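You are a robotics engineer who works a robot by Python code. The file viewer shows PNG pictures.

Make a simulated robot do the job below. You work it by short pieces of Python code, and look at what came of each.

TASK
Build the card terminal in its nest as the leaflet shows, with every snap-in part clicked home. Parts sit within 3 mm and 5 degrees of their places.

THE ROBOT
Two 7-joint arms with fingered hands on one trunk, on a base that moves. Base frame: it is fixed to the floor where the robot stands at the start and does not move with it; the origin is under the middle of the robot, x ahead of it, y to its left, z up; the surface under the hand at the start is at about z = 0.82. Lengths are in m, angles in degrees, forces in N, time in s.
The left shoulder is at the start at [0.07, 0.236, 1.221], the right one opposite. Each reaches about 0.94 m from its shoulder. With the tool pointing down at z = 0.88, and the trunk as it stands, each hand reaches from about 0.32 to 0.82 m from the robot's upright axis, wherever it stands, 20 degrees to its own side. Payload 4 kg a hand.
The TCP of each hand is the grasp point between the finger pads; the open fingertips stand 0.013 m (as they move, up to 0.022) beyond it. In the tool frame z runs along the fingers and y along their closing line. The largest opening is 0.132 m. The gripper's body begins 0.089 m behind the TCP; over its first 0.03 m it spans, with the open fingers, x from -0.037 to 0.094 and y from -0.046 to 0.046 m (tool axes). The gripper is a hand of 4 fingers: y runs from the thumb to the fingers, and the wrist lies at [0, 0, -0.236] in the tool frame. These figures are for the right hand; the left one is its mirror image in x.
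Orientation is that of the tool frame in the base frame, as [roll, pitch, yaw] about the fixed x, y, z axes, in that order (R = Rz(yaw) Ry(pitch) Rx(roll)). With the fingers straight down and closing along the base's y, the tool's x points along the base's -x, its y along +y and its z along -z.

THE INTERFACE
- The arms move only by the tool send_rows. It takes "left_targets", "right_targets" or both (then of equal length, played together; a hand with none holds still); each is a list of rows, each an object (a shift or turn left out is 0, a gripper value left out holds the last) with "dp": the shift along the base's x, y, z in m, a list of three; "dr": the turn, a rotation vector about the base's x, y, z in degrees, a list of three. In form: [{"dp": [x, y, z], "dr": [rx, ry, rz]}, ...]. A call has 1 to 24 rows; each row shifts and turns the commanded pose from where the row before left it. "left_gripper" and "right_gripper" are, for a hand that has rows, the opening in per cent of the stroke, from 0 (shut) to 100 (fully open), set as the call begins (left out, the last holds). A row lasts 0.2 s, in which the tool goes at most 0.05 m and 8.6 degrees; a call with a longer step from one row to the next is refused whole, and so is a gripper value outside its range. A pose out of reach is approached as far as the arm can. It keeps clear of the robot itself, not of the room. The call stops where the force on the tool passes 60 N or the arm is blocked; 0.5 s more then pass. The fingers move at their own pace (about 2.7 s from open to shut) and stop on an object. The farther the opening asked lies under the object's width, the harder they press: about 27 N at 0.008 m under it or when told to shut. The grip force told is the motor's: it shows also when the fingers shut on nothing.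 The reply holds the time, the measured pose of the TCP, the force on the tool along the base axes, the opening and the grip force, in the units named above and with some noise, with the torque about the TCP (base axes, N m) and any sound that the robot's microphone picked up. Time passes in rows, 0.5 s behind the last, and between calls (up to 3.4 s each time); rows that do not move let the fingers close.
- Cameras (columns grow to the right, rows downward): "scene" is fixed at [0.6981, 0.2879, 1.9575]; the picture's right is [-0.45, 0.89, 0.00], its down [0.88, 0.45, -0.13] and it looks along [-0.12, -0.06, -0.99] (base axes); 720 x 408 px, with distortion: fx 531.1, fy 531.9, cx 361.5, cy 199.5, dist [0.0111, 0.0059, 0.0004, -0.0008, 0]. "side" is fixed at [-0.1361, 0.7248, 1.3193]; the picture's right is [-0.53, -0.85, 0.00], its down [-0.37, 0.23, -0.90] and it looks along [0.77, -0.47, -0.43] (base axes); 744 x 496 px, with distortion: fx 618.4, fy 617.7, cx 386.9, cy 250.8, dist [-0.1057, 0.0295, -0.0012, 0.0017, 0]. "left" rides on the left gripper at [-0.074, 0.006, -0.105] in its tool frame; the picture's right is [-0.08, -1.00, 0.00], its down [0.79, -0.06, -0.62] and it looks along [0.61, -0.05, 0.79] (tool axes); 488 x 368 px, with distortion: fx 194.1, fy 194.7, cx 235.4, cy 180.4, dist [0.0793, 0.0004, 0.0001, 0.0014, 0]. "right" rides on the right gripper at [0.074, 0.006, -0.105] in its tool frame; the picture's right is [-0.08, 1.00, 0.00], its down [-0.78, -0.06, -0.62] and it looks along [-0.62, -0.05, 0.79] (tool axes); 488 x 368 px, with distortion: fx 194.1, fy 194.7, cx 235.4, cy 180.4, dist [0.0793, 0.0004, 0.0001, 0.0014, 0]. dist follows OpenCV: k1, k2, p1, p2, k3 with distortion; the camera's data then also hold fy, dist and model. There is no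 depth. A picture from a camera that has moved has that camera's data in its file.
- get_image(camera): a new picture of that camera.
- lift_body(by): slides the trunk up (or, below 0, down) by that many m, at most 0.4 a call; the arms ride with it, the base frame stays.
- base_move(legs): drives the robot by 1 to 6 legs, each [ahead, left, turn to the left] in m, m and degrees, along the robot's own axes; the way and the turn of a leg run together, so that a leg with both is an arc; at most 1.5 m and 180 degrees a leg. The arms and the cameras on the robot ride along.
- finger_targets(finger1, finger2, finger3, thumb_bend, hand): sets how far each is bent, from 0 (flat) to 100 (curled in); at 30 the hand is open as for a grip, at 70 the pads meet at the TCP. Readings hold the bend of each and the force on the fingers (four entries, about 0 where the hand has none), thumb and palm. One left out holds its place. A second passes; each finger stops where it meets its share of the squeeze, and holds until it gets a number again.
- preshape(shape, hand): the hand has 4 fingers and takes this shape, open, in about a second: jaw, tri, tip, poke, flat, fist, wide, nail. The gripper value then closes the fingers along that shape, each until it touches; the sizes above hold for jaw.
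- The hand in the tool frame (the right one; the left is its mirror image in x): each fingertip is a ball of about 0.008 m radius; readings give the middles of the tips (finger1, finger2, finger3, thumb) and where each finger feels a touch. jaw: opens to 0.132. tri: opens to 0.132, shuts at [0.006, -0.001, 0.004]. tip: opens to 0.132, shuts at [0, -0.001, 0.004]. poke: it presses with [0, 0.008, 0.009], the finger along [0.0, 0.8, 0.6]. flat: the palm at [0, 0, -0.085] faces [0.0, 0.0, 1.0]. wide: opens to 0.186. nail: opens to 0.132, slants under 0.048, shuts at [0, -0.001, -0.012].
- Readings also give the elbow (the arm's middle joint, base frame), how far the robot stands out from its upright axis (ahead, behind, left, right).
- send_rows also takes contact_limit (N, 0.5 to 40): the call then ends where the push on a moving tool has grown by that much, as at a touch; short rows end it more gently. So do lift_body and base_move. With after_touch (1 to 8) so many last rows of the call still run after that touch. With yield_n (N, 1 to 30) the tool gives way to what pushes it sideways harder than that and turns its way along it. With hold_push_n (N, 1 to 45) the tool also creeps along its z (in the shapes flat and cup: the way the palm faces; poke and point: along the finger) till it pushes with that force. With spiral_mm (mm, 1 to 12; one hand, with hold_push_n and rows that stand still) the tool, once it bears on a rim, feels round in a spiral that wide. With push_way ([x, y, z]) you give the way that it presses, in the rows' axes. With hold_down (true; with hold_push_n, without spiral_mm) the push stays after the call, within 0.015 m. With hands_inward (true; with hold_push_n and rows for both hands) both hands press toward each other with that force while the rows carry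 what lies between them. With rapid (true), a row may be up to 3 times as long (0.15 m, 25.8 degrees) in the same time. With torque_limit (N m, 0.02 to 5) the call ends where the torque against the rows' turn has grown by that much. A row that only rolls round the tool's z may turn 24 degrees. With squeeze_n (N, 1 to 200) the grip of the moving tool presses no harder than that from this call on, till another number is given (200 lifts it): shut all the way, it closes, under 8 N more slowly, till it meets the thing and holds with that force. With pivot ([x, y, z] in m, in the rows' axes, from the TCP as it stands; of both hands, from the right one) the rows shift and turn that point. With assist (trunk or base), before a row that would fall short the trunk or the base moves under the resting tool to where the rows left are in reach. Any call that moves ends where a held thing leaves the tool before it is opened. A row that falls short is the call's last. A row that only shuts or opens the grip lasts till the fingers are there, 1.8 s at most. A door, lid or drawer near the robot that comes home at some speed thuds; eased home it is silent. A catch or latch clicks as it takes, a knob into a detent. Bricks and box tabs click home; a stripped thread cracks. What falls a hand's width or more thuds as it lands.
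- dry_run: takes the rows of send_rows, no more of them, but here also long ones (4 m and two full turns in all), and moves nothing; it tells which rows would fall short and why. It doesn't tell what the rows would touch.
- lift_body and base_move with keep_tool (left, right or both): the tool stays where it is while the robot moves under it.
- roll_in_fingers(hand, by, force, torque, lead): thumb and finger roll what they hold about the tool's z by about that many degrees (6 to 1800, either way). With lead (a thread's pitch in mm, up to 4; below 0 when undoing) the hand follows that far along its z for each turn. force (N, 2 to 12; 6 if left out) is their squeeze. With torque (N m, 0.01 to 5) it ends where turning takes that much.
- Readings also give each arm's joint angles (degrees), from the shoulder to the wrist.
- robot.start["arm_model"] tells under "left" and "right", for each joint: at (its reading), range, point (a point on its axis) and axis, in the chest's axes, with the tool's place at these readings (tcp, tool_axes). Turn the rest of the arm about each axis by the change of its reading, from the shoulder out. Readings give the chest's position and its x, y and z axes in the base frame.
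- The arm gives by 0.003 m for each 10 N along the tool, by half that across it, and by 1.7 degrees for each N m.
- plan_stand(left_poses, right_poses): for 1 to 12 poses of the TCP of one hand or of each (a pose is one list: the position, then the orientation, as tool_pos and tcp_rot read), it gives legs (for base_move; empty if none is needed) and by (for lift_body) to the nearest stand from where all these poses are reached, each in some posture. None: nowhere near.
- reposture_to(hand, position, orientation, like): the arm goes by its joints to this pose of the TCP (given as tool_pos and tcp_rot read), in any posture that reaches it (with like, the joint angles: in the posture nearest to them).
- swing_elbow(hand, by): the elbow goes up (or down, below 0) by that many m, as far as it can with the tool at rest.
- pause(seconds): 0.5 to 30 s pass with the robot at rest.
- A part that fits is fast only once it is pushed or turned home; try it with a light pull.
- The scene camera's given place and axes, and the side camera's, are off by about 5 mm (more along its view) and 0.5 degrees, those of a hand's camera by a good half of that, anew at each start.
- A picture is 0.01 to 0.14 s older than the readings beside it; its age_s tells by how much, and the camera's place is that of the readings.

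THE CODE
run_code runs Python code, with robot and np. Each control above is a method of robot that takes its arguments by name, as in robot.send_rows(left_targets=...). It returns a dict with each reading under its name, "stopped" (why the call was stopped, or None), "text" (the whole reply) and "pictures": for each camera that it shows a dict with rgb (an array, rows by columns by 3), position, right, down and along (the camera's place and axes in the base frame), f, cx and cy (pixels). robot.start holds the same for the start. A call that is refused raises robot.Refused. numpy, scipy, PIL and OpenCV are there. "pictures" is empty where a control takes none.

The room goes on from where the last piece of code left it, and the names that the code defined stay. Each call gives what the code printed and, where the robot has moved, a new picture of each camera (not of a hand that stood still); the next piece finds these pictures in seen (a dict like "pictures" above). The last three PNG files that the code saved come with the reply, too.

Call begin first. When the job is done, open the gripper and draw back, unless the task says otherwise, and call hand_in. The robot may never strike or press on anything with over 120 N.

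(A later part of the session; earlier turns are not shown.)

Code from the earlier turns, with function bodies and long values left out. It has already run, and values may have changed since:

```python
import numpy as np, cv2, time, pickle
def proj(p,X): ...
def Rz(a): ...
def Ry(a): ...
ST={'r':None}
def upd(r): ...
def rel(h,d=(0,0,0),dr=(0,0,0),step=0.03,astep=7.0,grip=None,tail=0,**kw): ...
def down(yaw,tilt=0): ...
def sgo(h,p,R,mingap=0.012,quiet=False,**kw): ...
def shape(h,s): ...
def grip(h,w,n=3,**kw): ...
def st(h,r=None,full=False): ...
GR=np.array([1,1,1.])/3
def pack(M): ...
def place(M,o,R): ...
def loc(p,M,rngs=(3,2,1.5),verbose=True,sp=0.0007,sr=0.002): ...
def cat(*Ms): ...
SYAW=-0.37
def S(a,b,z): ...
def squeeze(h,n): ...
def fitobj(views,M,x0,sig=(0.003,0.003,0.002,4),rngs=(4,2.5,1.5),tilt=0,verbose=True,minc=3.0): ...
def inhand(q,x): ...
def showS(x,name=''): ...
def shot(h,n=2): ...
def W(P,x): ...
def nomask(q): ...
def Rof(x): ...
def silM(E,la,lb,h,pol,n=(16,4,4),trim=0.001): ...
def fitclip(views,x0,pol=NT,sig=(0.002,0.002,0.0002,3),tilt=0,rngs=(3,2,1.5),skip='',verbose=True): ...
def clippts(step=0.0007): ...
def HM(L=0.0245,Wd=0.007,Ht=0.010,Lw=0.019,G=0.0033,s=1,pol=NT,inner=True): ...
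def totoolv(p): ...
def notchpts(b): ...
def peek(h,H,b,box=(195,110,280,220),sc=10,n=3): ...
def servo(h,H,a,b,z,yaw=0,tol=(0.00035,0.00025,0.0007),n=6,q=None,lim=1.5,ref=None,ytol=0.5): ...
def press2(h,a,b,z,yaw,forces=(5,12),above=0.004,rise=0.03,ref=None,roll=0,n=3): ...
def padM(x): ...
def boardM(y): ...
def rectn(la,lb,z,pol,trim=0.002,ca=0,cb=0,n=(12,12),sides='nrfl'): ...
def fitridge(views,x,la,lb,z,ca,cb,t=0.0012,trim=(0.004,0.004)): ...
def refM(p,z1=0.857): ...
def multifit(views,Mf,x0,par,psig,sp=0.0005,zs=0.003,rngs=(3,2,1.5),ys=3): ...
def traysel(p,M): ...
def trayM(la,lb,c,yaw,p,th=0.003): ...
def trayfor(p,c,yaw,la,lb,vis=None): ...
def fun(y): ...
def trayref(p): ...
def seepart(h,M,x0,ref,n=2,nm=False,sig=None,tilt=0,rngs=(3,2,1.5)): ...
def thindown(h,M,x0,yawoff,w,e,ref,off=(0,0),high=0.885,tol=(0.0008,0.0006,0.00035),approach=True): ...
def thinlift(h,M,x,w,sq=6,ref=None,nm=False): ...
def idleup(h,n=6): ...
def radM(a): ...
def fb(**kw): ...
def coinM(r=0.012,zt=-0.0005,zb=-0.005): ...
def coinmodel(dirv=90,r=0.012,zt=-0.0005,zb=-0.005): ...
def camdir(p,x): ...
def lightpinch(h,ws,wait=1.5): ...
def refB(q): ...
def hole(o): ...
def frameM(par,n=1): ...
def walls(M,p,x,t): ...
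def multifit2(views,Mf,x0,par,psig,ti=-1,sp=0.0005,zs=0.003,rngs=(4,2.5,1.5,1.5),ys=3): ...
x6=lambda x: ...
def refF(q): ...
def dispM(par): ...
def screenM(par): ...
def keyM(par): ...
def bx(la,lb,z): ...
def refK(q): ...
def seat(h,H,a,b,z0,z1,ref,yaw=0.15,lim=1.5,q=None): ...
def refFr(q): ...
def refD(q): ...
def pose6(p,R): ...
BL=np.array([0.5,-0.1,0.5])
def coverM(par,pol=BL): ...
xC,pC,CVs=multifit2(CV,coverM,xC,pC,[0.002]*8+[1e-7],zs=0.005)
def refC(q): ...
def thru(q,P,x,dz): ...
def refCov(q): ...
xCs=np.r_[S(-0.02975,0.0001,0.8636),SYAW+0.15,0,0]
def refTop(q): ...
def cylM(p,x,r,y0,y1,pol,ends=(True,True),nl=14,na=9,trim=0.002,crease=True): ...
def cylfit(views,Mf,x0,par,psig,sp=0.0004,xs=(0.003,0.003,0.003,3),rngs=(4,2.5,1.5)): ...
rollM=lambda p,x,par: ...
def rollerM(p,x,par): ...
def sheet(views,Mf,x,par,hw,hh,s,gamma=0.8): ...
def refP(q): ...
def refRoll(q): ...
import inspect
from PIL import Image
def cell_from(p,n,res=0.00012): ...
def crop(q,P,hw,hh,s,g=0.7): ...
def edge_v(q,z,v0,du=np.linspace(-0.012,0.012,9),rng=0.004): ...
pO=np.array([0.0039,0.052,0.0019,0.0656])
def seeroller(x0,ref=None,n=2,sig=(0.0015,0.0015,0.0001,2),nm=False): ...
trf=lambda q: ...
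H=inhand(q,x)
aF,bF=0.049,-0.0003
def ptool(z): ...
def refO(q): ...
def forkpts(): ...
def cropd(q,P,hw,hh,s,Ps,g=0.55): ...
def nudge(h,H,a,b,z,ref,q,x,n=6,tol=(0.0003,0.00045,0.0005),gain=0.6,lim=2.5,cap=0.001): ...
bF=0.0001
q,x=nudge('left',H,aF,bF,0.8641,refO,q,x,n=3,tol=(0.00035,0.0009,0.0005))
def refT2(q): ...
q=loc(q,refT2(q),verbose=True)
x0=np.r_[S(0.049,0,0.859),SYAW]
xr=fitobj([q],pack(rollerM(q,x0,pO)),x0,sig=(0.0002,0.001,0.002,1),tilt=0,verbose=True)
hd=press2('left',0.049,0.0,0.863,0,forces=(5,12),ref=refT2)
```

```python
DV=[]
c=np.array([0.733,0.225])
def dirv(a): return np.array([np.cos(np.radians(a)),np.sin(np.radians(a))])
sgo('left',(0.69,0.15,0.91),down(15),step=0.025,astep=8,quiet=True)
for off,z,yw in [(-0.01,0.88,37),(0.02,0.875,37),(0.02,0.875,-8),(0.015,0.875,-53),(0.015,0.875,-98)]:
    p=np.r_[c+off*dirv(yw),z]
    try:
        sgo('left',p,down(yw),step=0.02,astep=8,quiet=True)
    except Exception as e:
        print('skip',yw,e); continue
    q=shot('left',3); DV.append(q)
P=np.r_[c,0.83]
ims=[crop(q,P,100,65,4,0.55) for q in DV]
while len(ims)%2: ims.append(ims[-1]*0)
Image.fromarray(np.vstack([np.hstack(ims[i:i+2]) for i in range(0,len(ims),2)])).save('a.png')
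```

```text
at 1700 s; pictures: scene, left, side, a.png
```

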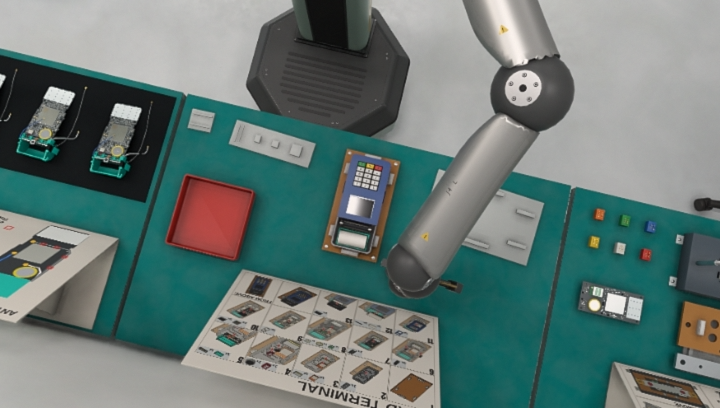

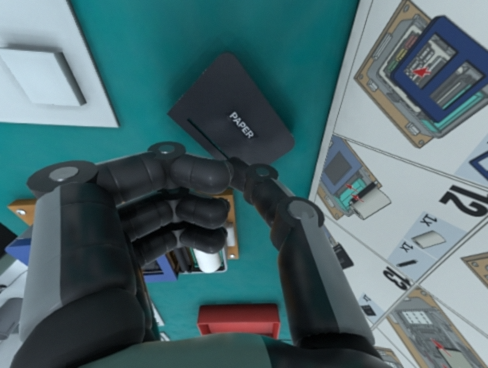

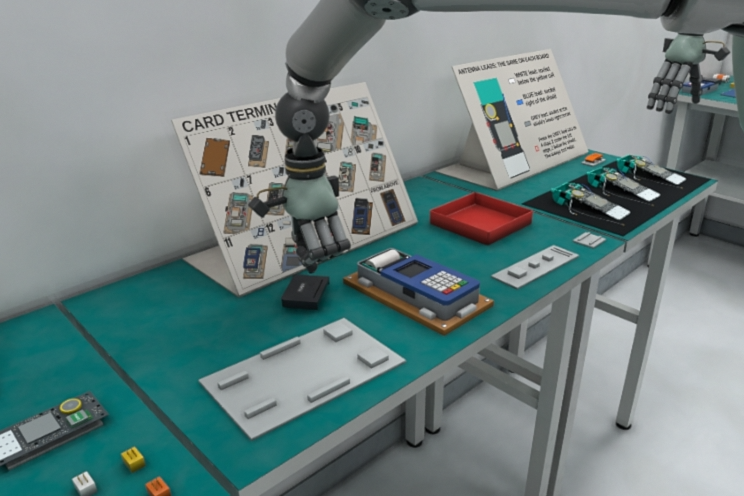

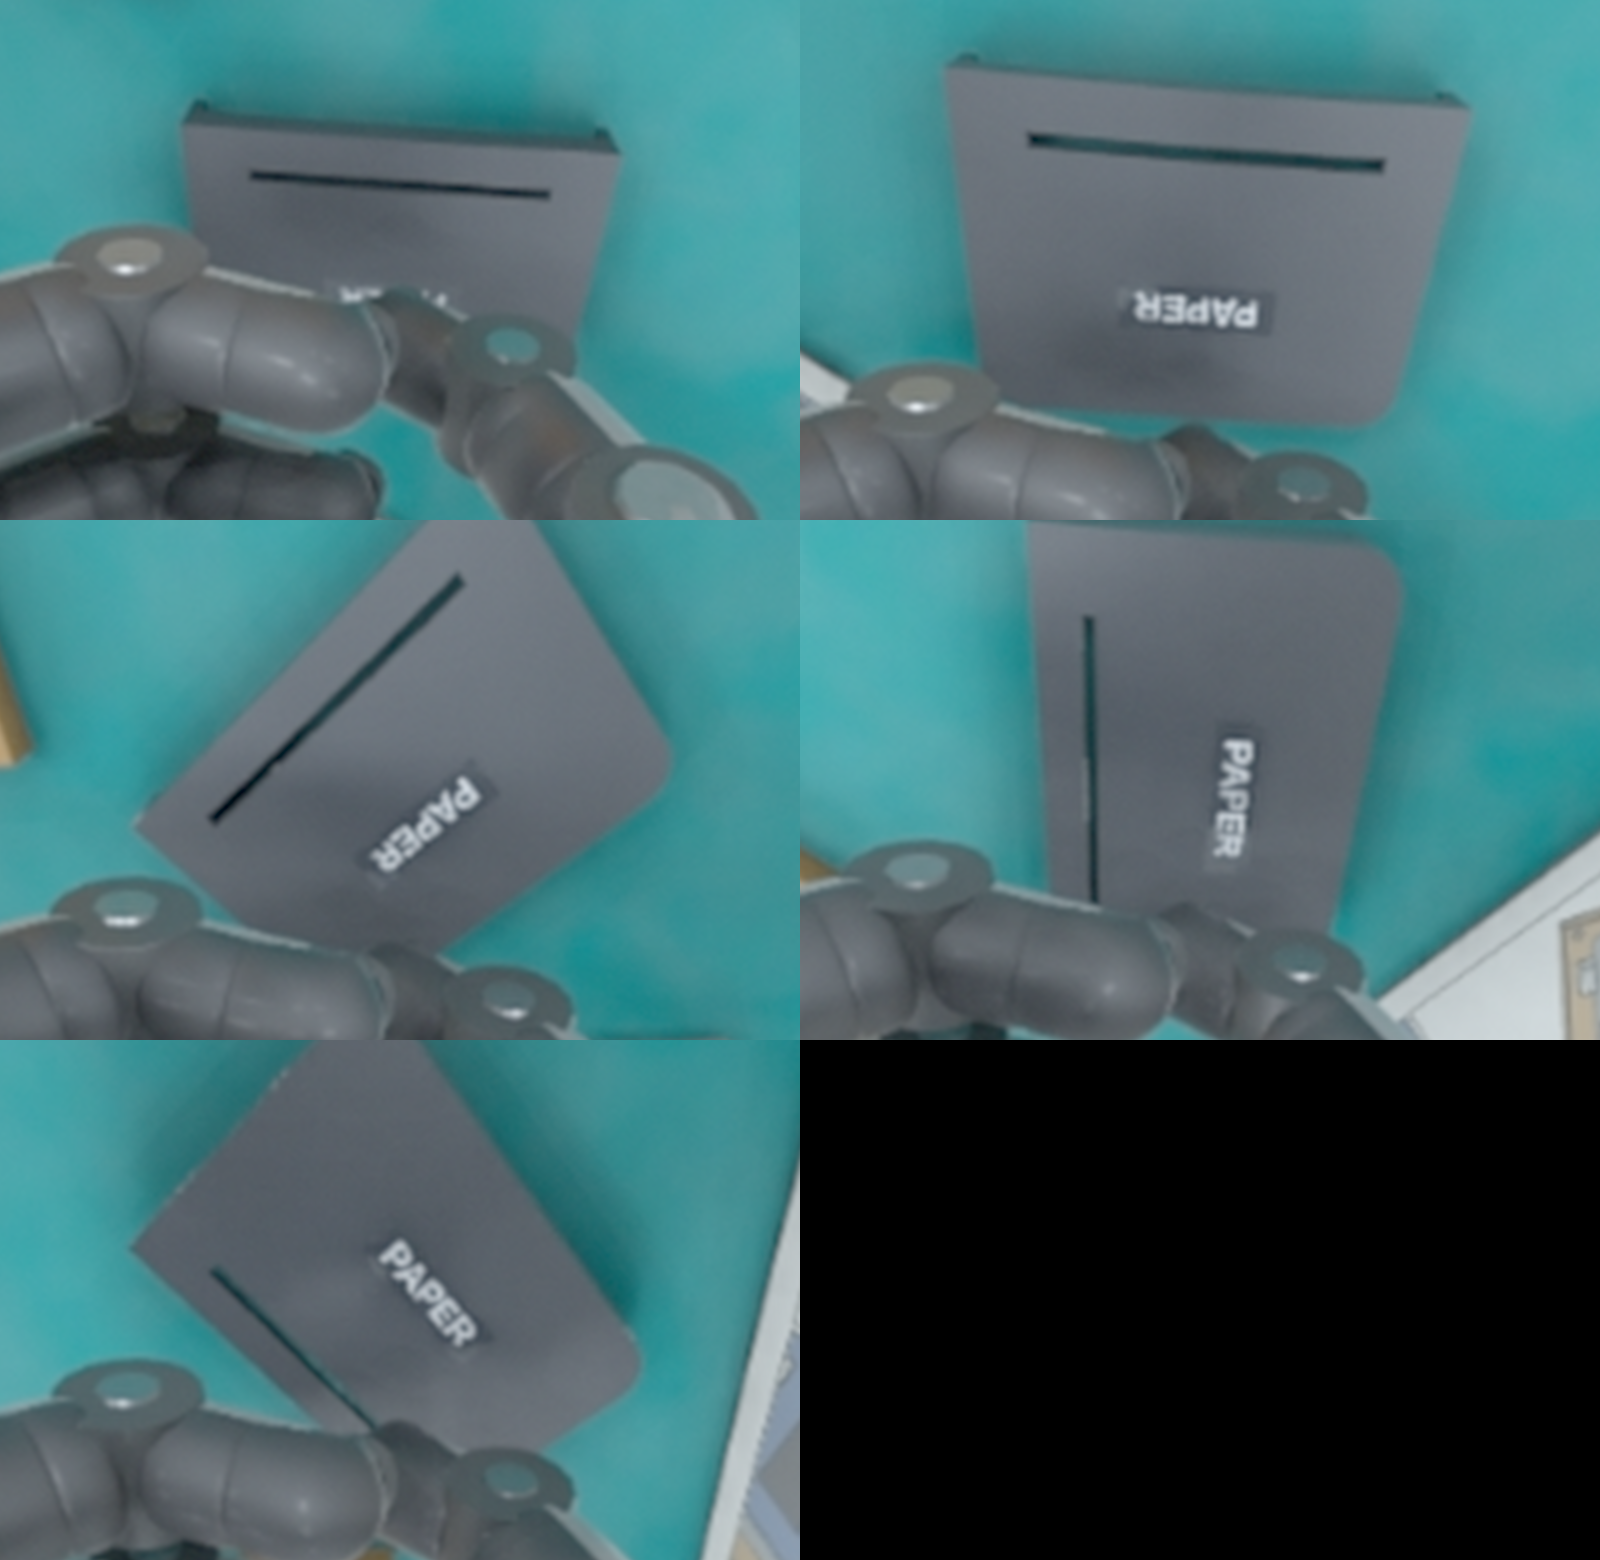

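```python
def lowview(yw,pitch,dist,camz):
    R=down(yw)@Ry(pitch)
    cam=np.r_[c-dist*dirv(yw),camz]
    return cam-R@np.array([-0.074,0.006,-0.105]),R
for a in [(-53,45,0.11,0.895),(20,45,0.11,0.905)]:
    p,R=lowview(*a); print((p*1000).round(0),(R[:,2]).round(2),((p-0.236*R[:,2])*1000).round(0))
print(pC,xCs)
```

```text
[748. 215. 873.] [ 0.43 -0.56 -0.71] [ 647.  349. 1040.]
[747. 236. 883.] [ 0.66  0.24 -0.71] [ 590.  179. 1050.]
[ 0.1365  0.0844 -0.028   0.0533  0.0523  0.0375  0.0382  0.0513  0.    ] [ 0.5845  0.0954  0.8636 -0.22    0.      0.    ]
at 1700 s; pictures: none, as the robot has not moved
```

```python
DL=[]
sgo('left',(0.735,0.22,0.90),down(-60),step=0.02,astep=8,quiet=True)
for a in [(-53,45,0.11,0.892),(-15,45,0.11,0.892),(25,45,0.11,0.90)]:
    p,R=lowview(*a)
    try: sgo('left',p,R,step=0.02,astep=7,quiet=False)
    except Exception as e: print('skip',a,e); continue
    DL.append(shot('left',4))
ims=[crop(q,P,110,50,6,0.5) for q in DL]
Image.fromarray(np.vstack(ims)).save('a.png')
```

```text
L t 1703.4 uvz [747.  215.7 869. ] rpy [179.9 -45.1 -53.1] F [-0.   0.4  0.1] w 0.0 g 0.1  
L t 1705.4 uvz [751.9 225.  871.1] rpy [179.9 -44.8 -14.7] F [ 0.5 -0.5  0.9] w 0.0 g 0.0  
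L t 1706.9 uvz [744.9 236.3 879. ] rpy [179.9 -45.3  25.2] F [-0.9  0.7  0.2] w 0.0 g 0.1
at 1707 s; pictures: scene, left, side, a.png
```

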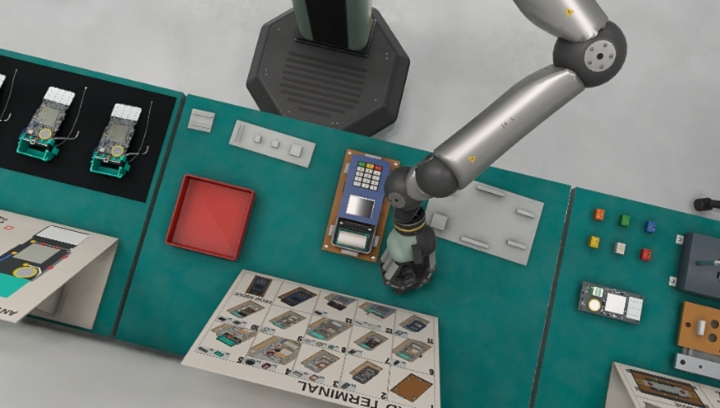

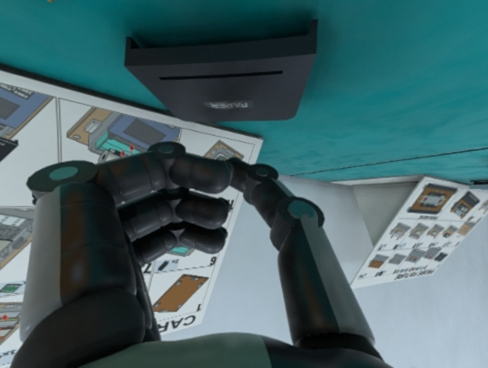

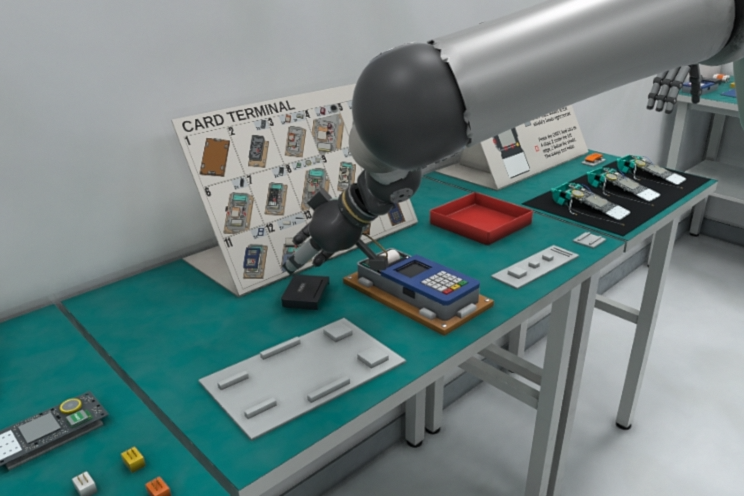

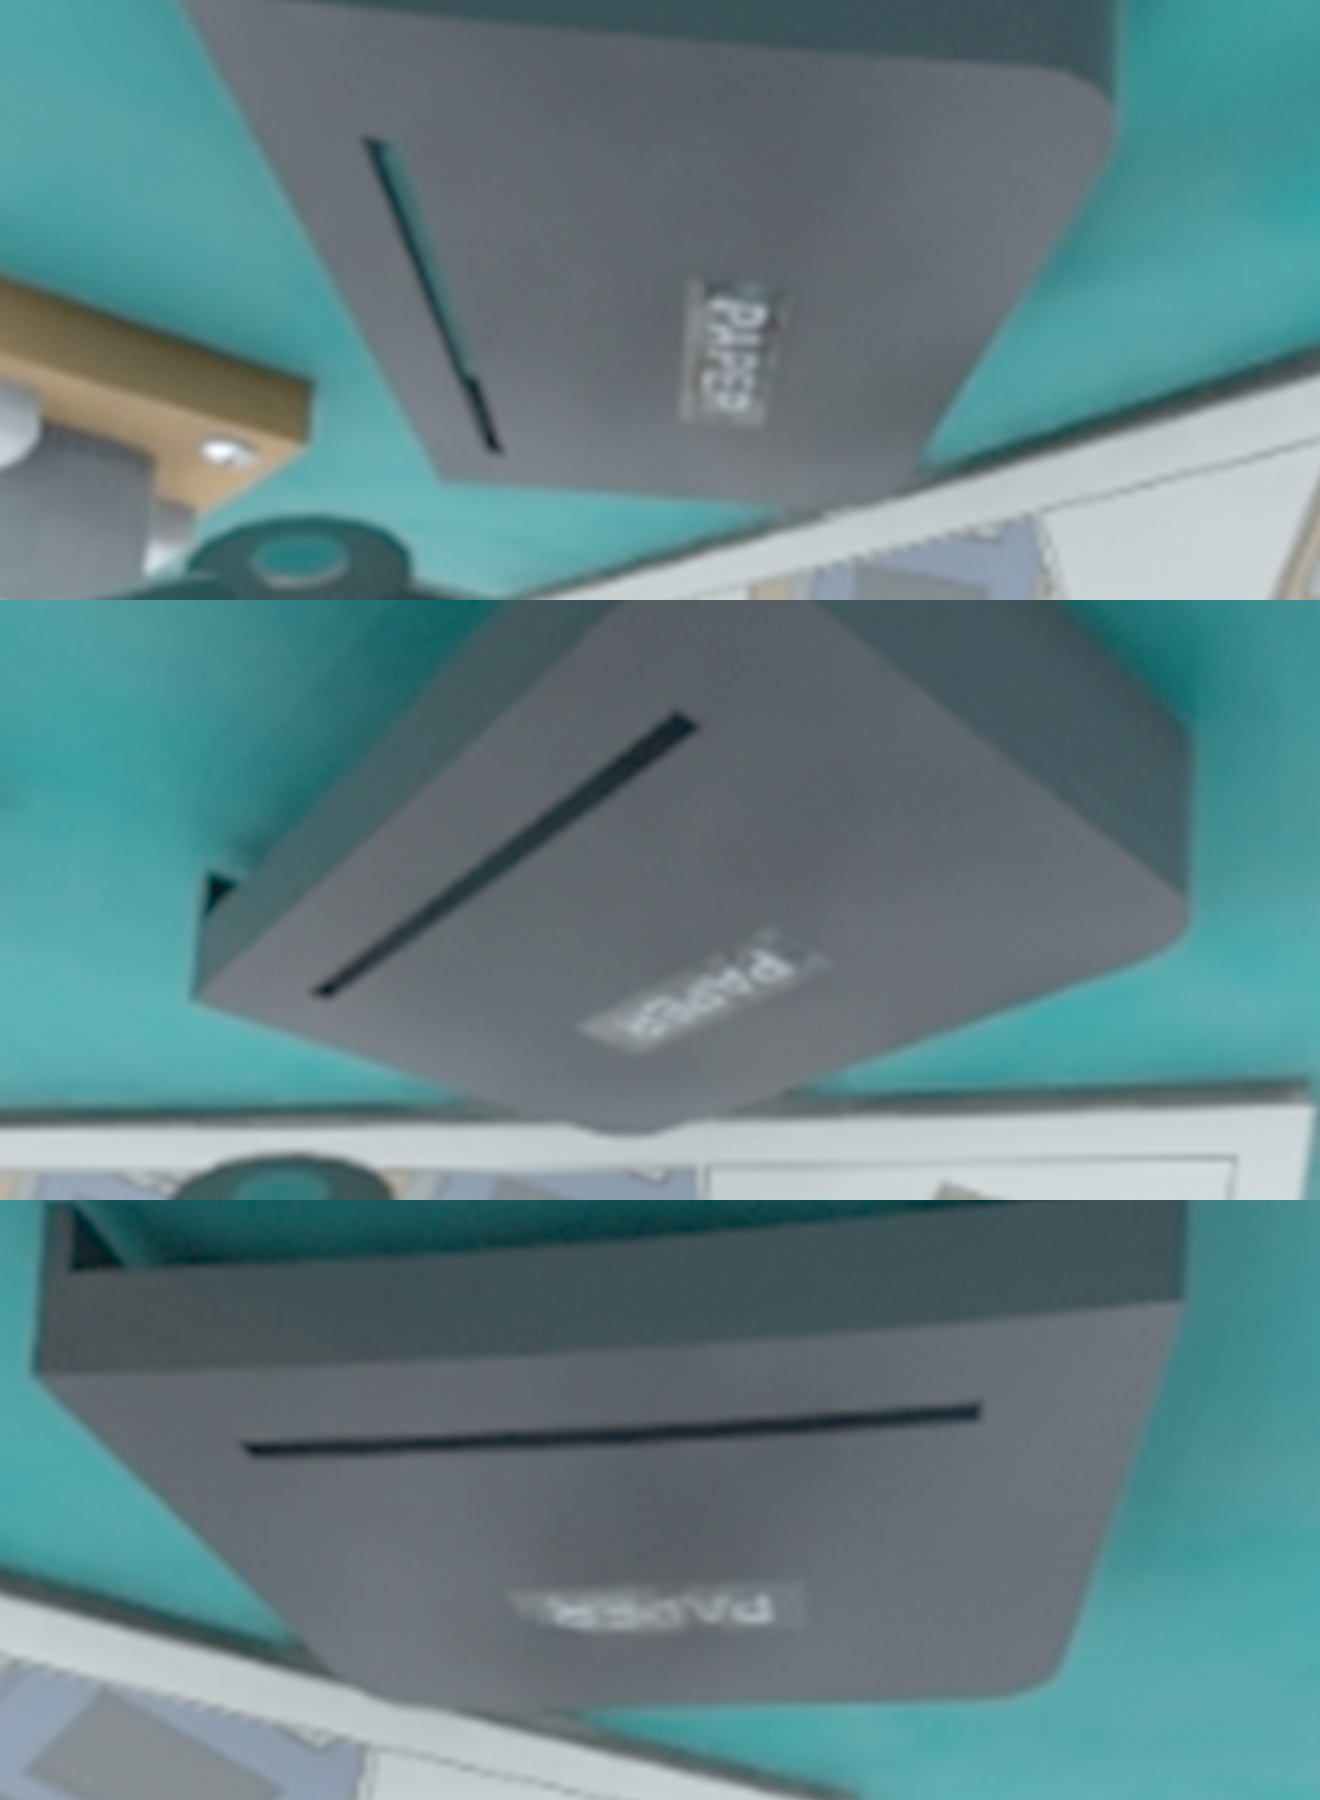

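```python
ims=[]
for q in DL:
    im=np.clip(q['rgb'][0:150,110:360].astype(np.float32),0,255)
    im=cv2.resize((255*(im/255)**0.5).astype(np.uint8),None,fx=4,fy=4,interpolation=cv2.INTER_LANCZOS4)[::-1,::-1]
    ims.append(im)
Image.fromarray(np.vstack(ims)).save('a.png')
sgo('left',(0.735,0.22,0.91),down(25),step=0.02,astep=7,quiet=True)
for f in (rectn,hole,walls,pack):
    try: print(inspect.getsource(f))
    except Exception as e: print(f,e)
print(BL,GR)
```

```text
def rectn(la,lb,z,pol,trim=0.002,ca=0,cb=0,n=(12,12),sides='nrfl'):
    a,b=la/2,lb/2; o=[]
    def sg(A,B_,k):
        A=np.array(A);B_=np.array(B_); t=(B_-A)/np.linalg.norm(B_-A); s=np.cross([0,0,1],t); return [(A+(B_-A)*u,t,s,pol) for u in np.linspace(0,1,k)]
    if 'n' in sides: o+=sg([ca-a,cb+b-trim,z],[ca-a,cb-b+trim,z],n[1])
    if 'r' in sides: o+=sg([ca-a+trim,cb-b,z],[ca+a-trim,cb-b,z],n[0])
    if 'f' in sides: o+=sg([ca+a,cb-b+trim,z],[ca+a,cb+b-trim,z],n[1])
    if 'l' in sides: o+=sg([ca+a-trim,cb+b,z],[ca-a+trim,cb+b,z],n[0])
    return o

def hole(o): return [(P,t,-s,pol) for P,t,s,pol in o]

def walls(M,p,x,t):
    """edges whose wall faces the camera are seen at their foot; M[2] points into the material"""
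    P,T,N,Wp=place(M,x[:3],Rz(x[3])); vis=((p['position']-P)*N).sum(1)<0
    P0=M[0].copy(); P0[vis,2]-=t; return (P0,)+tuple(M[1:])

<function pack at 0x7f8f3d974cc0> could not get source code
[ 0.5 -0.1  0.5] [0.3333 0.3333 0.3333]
at 1709 s; pictures: scene, left, side, a.png
```

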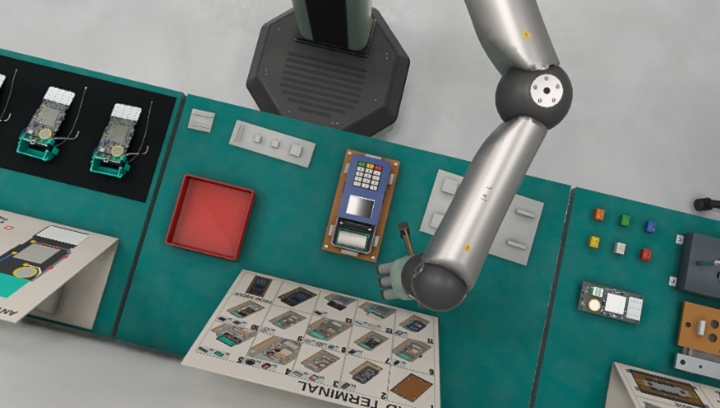

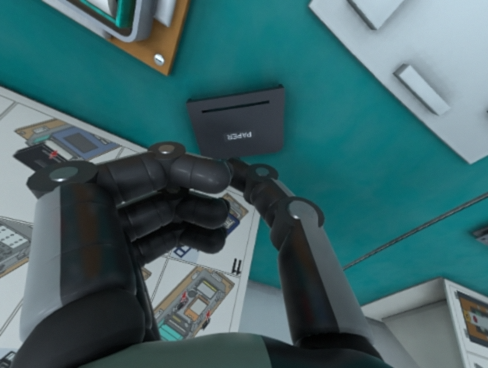

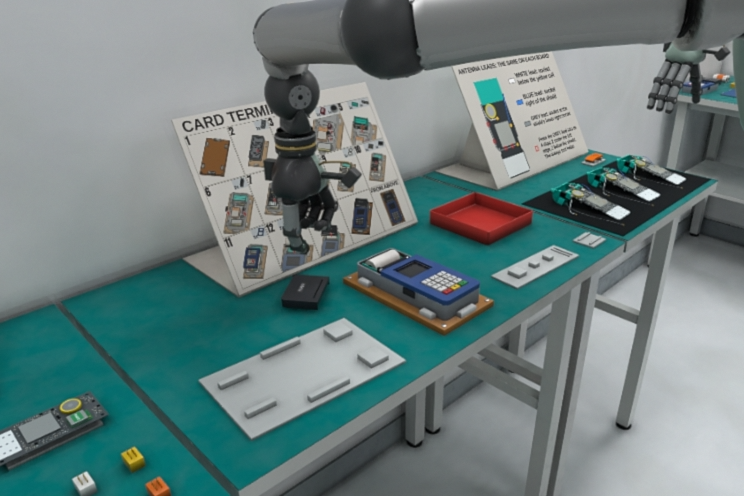

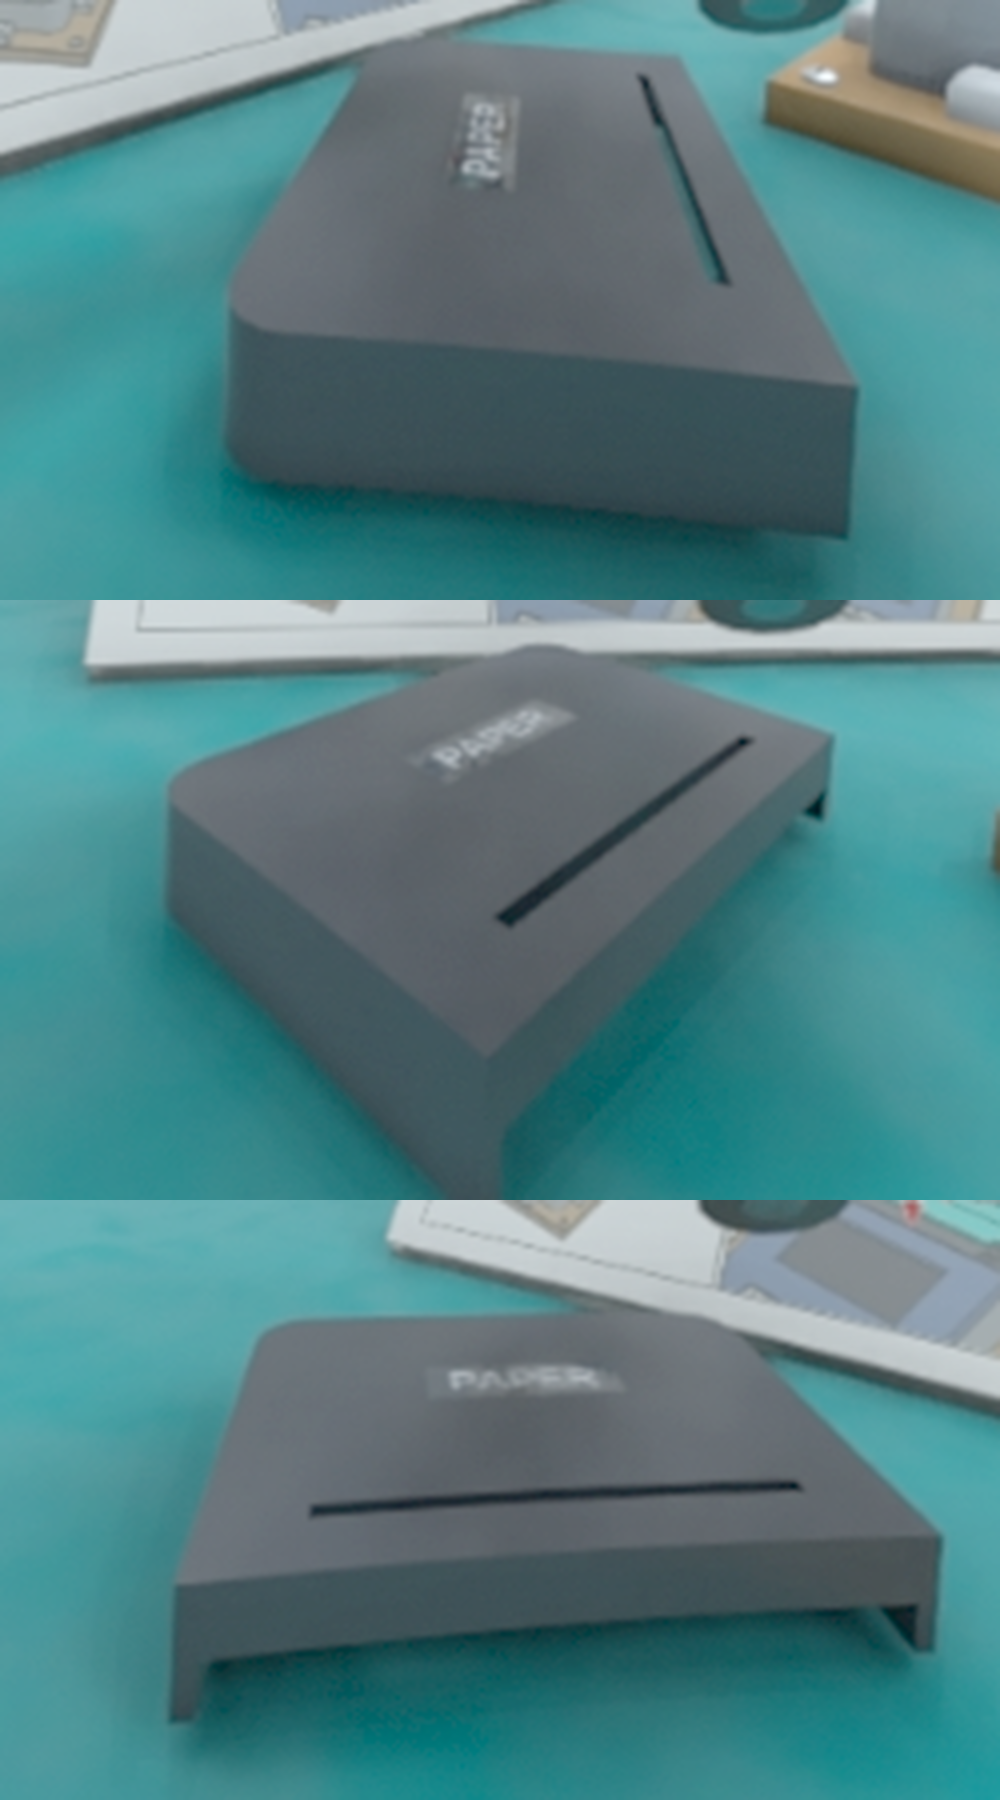

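```python
PL=np.array([0.4,-0.6,-0.4])
def lidM(p,x,par,pol=PL,slot=True,top=False):
    L,Wd,t,t2,cs,ls,ws=par
    R=Rof(x) if len(x)>4 else Rz(x[3]); C=(p['position']-np.array(x[:3]))@R; o=[]
    o+=rectn(L,Wd,-t2 if (C[0]<-L/2 and not top) else 0,pol,trim=0.006,n=(12,16),sides='n')
    o+=rectn(L,Wd,-t if (C[0]>L/2 and not top) else 0,pol,trim=0.011,n=(12,16),sides='f')
    o+=rectn(L-0.007,Wd,-t if (C[1]<-Wd/2 and not top) else 0,pol,trim=0.003,ca=-0.0035,n=(12,16),sides='r')
    o+=rectn(L-0.007,Wd,-t if (C[1]>Wd/2 and not top) else 0,pol,trim=0.003,ca=-0.0035,n=(12,16),sides='l')
    if slot: o+=rectn(ls,ws,0,-GR,ca=cs,trim=0.003,n=(2,12),sides='nf')+rectn(ls,ws,0,-GR,ca=cs,trim=ls/2-0.0001,n=(2,2),sides='rl')
    return o
# rough start from clicked corners in the third low view
def ray(q,uv): 
    from scipy.optimize import least_squares
    return uv
def backproj(q,uv,z):
    from scipy.optimize import least_squares
    r=least_squares(lambda y: proj(q,np.array([[y[0],y[1],z]]))[0]-uv,c); return np.r_[r.x,z]
q=DV[1]; cc=proj(q,np.array([P]))[0]
for z in (0.838,0.841,0.844):
    A=backproj(q,cc+(np.array([948-800,66])/4-[100,65]),z); B=backproj(q,cc+(np.array([1472-800,106])/4-[100,65]),z); Cc=backproj(q,cc+(np.array([1250-800,421])/4-[100,65]),z)
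    e=(B-A)/np.linalg.norm(B-A); n=np.cross(e,[0,0,1]); print(z,np.linalg.norm(B-A),(Cc-A)@n,np.degrees(np.arctan2(n[1],n[0])),(A+B)/2+n*((Cc-A)@n)/2)
```

```text
0.838 0.08241978347665592 0.05938382289659179 37.24261058856796 [0.7331 0.2252 0.838 ]
0.841 0.08066093451681437 0.05811656434861656 37.242610588567864 [0.7323 0.2244 0.841 ]
0.844 0.07890208555697292 0.056849305800641126 37.24261058856792 [0.7314 0.2236 0.844 ]
at 1709 s; pictures: none, as the robot has not moved
```

```python
x0=np.array([0.7331,0.2252,0.8375,37.2]); par0=np.array([0.059,0.084,0.016,0.008,-0.0195,0.003,0.060])
xL,pL=cylfit(DV+DL,lambda p,x,par: lidM(p,x,par),x0,par0,[0.002,0.002,0.003,0.003,0.002,0.001,0.003],sp=0.0006,rngs=(7,5,3,2,1.5))
xL,pL=cylfit(DV+DL,lambda p,x,par: lidM(p,x,par),xL,pL,[0.002,0.002,0.003,0.003,0.002,0.001,0.003],sp=0.0006,rngs=(3,2,1.5))
ims=[]
for q in (DV[1],DV[3],DL[0],DL[2]):
    M=place(pack(lidM(q,xL,pL)),xL[:3],Rz(xL[3]))
    ims.append(cropd(q,xL[:3],110,75,3.5,[M[0]],g=0.5))
Image.fromarray(np.vstack([np.hstack(ims[:2]),np.hstack(ims[2:])])).save('a.png')
```

```text
fit n 523 inl 0.93 med 0.12
  pose [734.13 224.8  836.61] 37.12 par [ 59.61  84.29  14.28   8.15 -20.85   2.16  59.93] sd [0.29 0.23 0.38] [0.23 0.31 0.34 0.47 0.1  0.08 0.28]
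  fit n 520 inl 0.92 med 0.12
  pose [734.13 224.78 836.63] 37.12 par [ 59.57  84.31  14.06   8.17 -20.84   2.15  59.92] sd [0.29 0.24 0.39] [0.24 0.31 0.55 0.49 0.1  0.08 0.29]
at 1709 s; pictures: a.png
```

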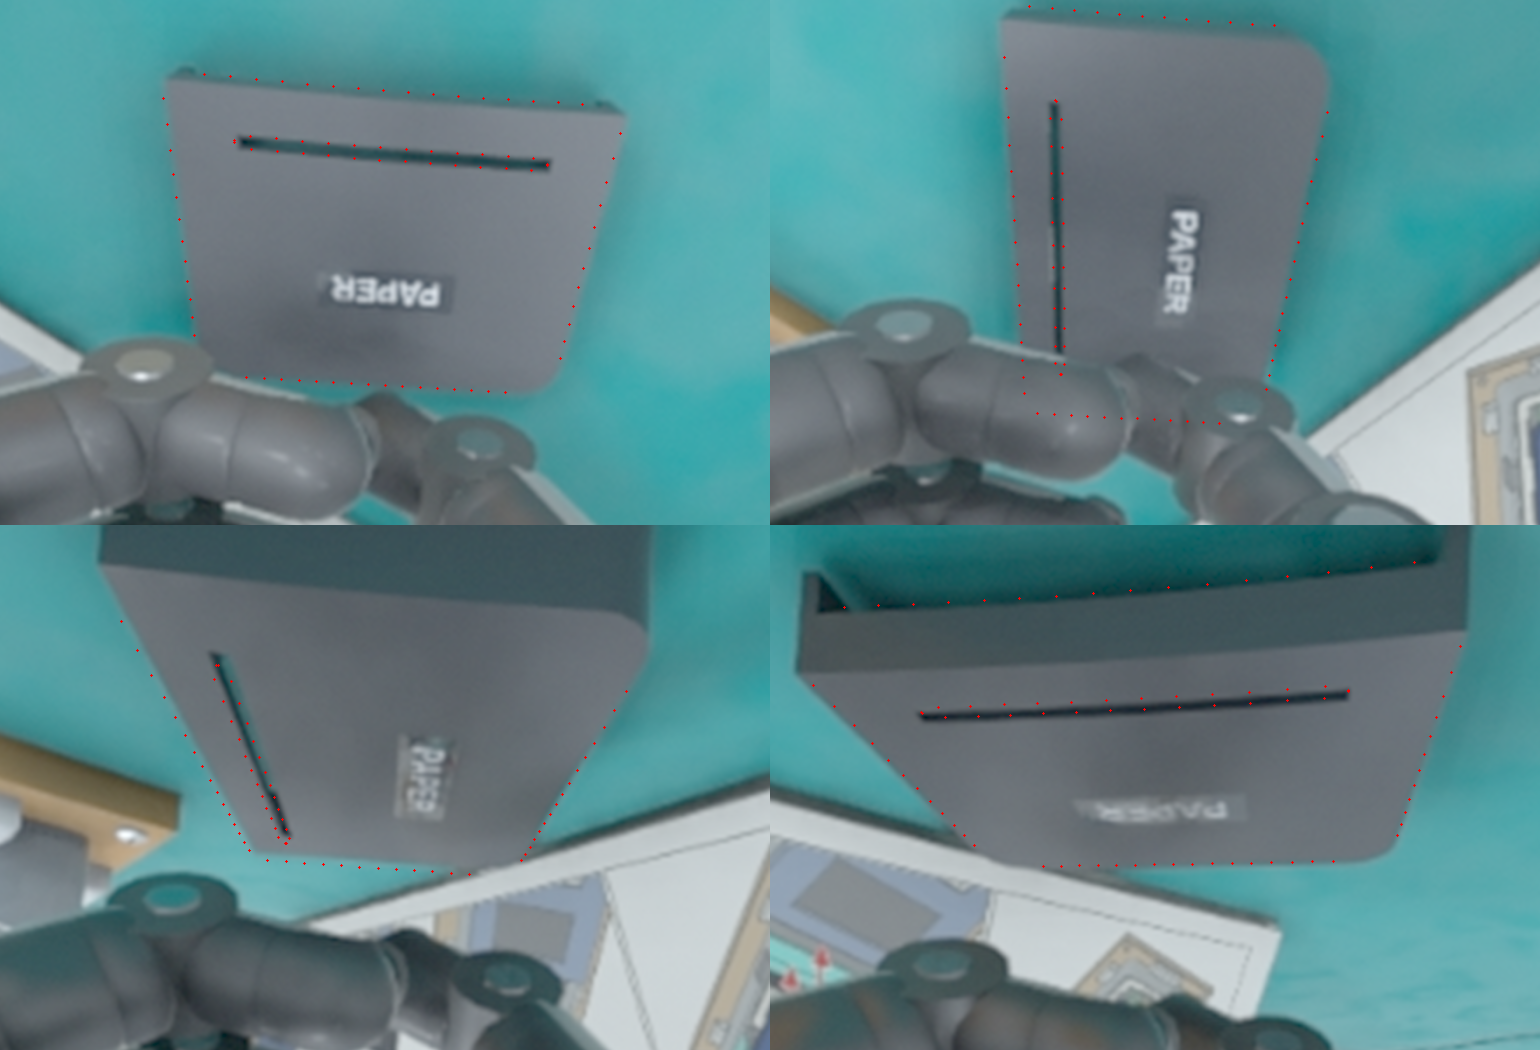

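```python
shape('left','jaw'); squeeze('left',200); grip('left',0.100,n=4); upd(robot.pause(seconds=1.0)); st('left',full=True)
RL_=down(xL[3]); wantL=np.array([0.0025,-0.0008,0.0000])   # lid top centre in the tool frame
pT=xL[:3]-RL_@wantL
sgo('left',pT+[0,0,0.05],RL_,step=0.02,astep=7)
sgo('left',pT+[0,0,0.02],RL_,step=0.01,astep=7)
def seelid(x0,ref=None,n=2,sig=(0.002,0.002,0.0001,2),tilt=0,verbose=False,nm=True):
    q=shot('left',n)
    if ref is not None: q=loc(q,ref(q),verbose=False)
    M=pack(lidM(q,x0,pL))
    x=fitobj([nomask(q) if nm else q],M,x0[:4],sig=sig,tilt=tilt,verbose=verbose,rngs=(4,2.5,1.5))
    print('   lid',(x[:3]*1000).round(2),'yaw %.2f'%x[3],x[4:].round(2),'in tool',(inhand(q,x)[0]*1000).round(2))
    return q,x
q,x=seelid(xL,sig=(0.002,0.002,0.002,2),verbose=True)
Image.fromarray(cropd(q,x[:3],130,70,4,[place(pack(lidM(q,x,pL)),x[:3],Rz(x[3]))[0]],g=0.5)).save('a.png')
```

```text
L t 1713.1 uvz [736.  221.9 909.4] rpy [179.8   0.3  24.7] F [-0.5 -0.9 -0.6] w 0.1003 g 0.1  
   q [77.7, 40.9, -83.6, 60.7, -83.9, -7.0, 43.8] ff [0.0, 0.0, 0.0, 0.0, 0.1, 0.0] tips [[-23.0, 57.6, 6.3], [-0.2, 58.6, 5.5], [22.6, 58.3, 6.2], [0.5, -59.2, 2.9]] T [-0.02, 0.03, -0.01]
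L t 1714.1 uvz [732.1 223.1 887. ] rpy [-179.7   -0.1   37.4] F [-0.2 -1.  -0.1] w 0.1003 g 0.1  
L t 1715.4 uvz [731.6 222.3 856.5] rpy [179.8  -0.2  36.9] F [ 0.1 -0.2  0.9] w 0.1003 g 0.1  
  fit n 82 inl 0.98 med 0.09
  obj mm [732.84 226.02 837.  ] yaw,roll,pitch [37.06 -0.   -0.  ] sd [0.15 0.17 0.32] [0.24 0.   0.  ]
   lid [732.84 226.02 837.  ] yaw 37.06 [-0. -0.] in tool [ 2.1  -2.21 19.49]
at 1715 s; pictures: scene, left, side, a.png
```

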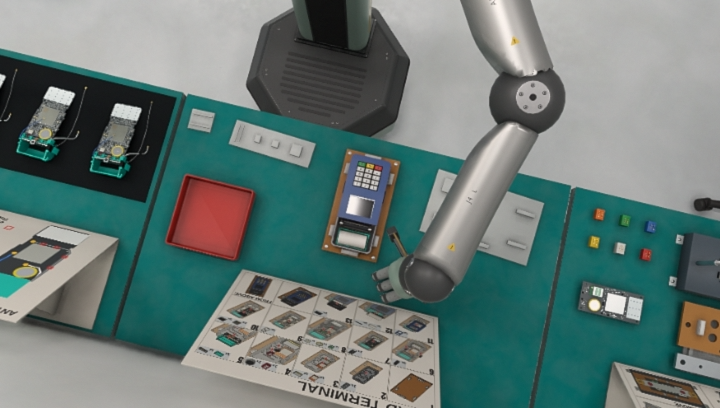

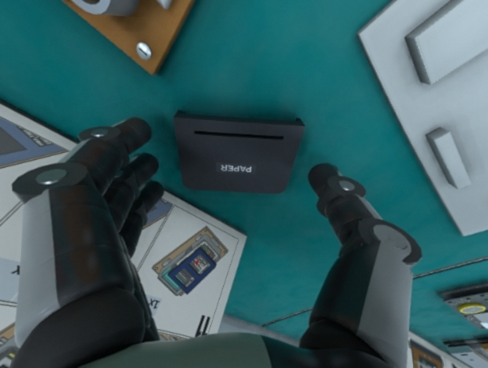

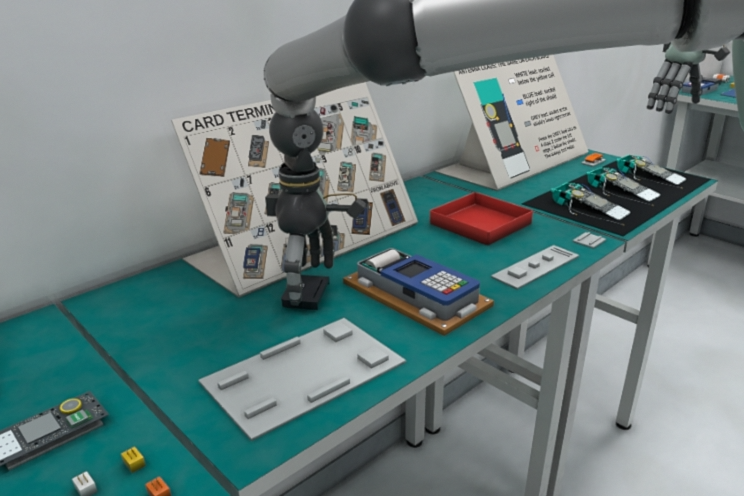

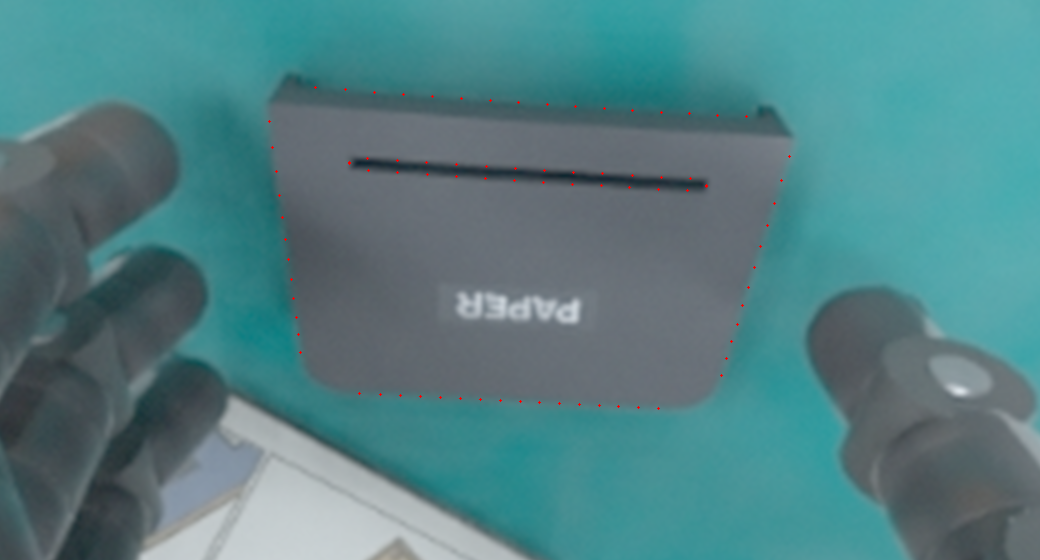

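```python
wantL=np.array([0.003,-0.0008,-0.0007])
for i in range(5):
    d=x[:3]-q['R']@wantL-q['tcp']; dt=d@q['R']; print('   err tool',(dt*1000).round(2))
    if (np.abs(dt)<[0.0009,0.0009,0.0005]).all(): break
    if i==0: d=d+[0,0,0.002]
    r=rel('left',d,step=0.003,tail=1,contact_limit=2.5)
    if r['stopped']: st('left'); print(r.get('left_touch'))
    q,x=seelid(x,sig=(0.002,0.002,0.002,2))
    if r['stopped']: break
st('left',full=True)
squeeze('left',7)
grip('left',0.088,n=3); st('left',full=True)
grip('left',0.074,n=5); st('left',full=True); print(ST['r'].get('left_touch'))
upd(robot.pause(seconds=1.0)); st('left',full=True); print(ST['r'].get('left_touch'))
q,x=seelid(x,sig=(0.002,0.002,0.002,2),tilt=1.5,verbose=True)
Image.fromarray(cropd(q,x[:3],130,70,4,[place(pack(lidM(q,x,pL)),x[:3],Rof(x))[0]],g=0.5)).save('a.png')
```

```text
err tool [-0.9  -1.41 20.19]
   lid [734.13 225.95 836.97] yaw 37.08 [-0.  0.] in tool [ 2.67 -1.4   1.71]
   err tool [-0.33 -0.6   2.41]
   lid [734.42 225.37 836.59] yaw 37.12 [-0. -0.] in tool [ 3.64 -0.7  -1.53]
   err tool [ 0.64  0.1  -0.83]
   lid [733.4  225.9  836.37] yaw 37.05 [-0.  0.] in tool [ 2.93 -0.68 -0.6 ]
   err tool [-0.07  0.12  0.1 ]
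L t 1718.6 uvz [730.1 223.1 835.8] rpy [179.8  -0.2  36.9] F [-0.2 -0.1  0.9] w 0.1003 g 0.1  
   q [75.8, 38.9, -95.3, 57.9, -71.6, -1.9, 56.1] ff [0.0, 0.0, 0.1, 0.1, 0.1, 0.0] tips [[-23.0, 57.6, 6.3], [-0.2, 58.6, 5.5], [22.6, 58.3, 6.2], [0.5, -59.2, 2.9]] T [0.02, 0.03, -0.01]
L t 1720.5 uvz [730.1 223.1 835.8] rpy [179.7  -0.2  36.9] F [-0.2  1.1  0.7] w 0.0879 g 0.1  
   q [75.8, 38.9, -95.3, 57.9, -71.6, -1.9, 56.2] ff [0.0, 0.0, 0.0, 0.0, 0.0, 0.0] tips [[-22.9, 51.4, 5.4], [-0.1, 52.1, 4.5], [22.6, 52.2, 5.2], [0.5, -54.0, 3.2]] T [0.0, 0.0, -0.04]
L t 1722.3 uvz [730.1 223.1 835.8] rpy [179.7  -0.2  36.9] F [-0.5  0.1  0.1] w 0.0797 g 6.9  
   q [75.8, 38.9, -95.3, 57.8, -71.6, -1.9, 56.2] ff [2.0, 2.0, 1.9, 0.0, 6.1, 0.0] tips [[-23.0, 47.8, 5.4], [0.3, 48.3, 5.5], [23.1, 47.5, 5.3], [-0.4, -49.4, 2.7]] T [-0.02, 0.04, -0.02]
[[-0.0225, 0.0403, 0.0052], [-0.0001, 0.0408, 0.0049], [0.0239, 0.0409, 0.0047], [0.0001, -0.0429, 0.0034]]
L t 1723.3 uvz [730.1 223.1 835.8] rpy [179.7  -0.2  37. ] F [-0.  -0.1 -0.3] w 0.0797 g 7.2  
   q [75.8, 38.9, -95.3, 57.8, -71.6, -1.9, 56.2] ff [2.0, 2.0, 2.0, 0.0, 6.1, 0.0] tips [[-23.0, 47.8, 5.4], [0.3, 48.3, 5.5], [23.1, 47.5, 5.3], [-0.4, -49.4, 2.7]] T [-0.02, 0.02, 0.01]
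[[-0.0228, 0.0407, 0.0043], [-0.0004, 0.0411, 0.0052], [0.0227, 0.0417, 0.005], [-0.0007, -0.0432, 0.003]]
  fit n 63 inl 0.95 med 0.10
  obj mm [732.99 226.14 836.79] yaw,roll,pitch [36.99 -0.22  0.24] sd [0.23 0.29 0.44] [0.39 0.61 0.37]
   lid [732.99 226.14 836.79] yaw 36.99 [-0.22  0.24] in tool [ 2.75 -1.13 -1.02]
at 1723 s; pictures: scene, left, side, a.png
```

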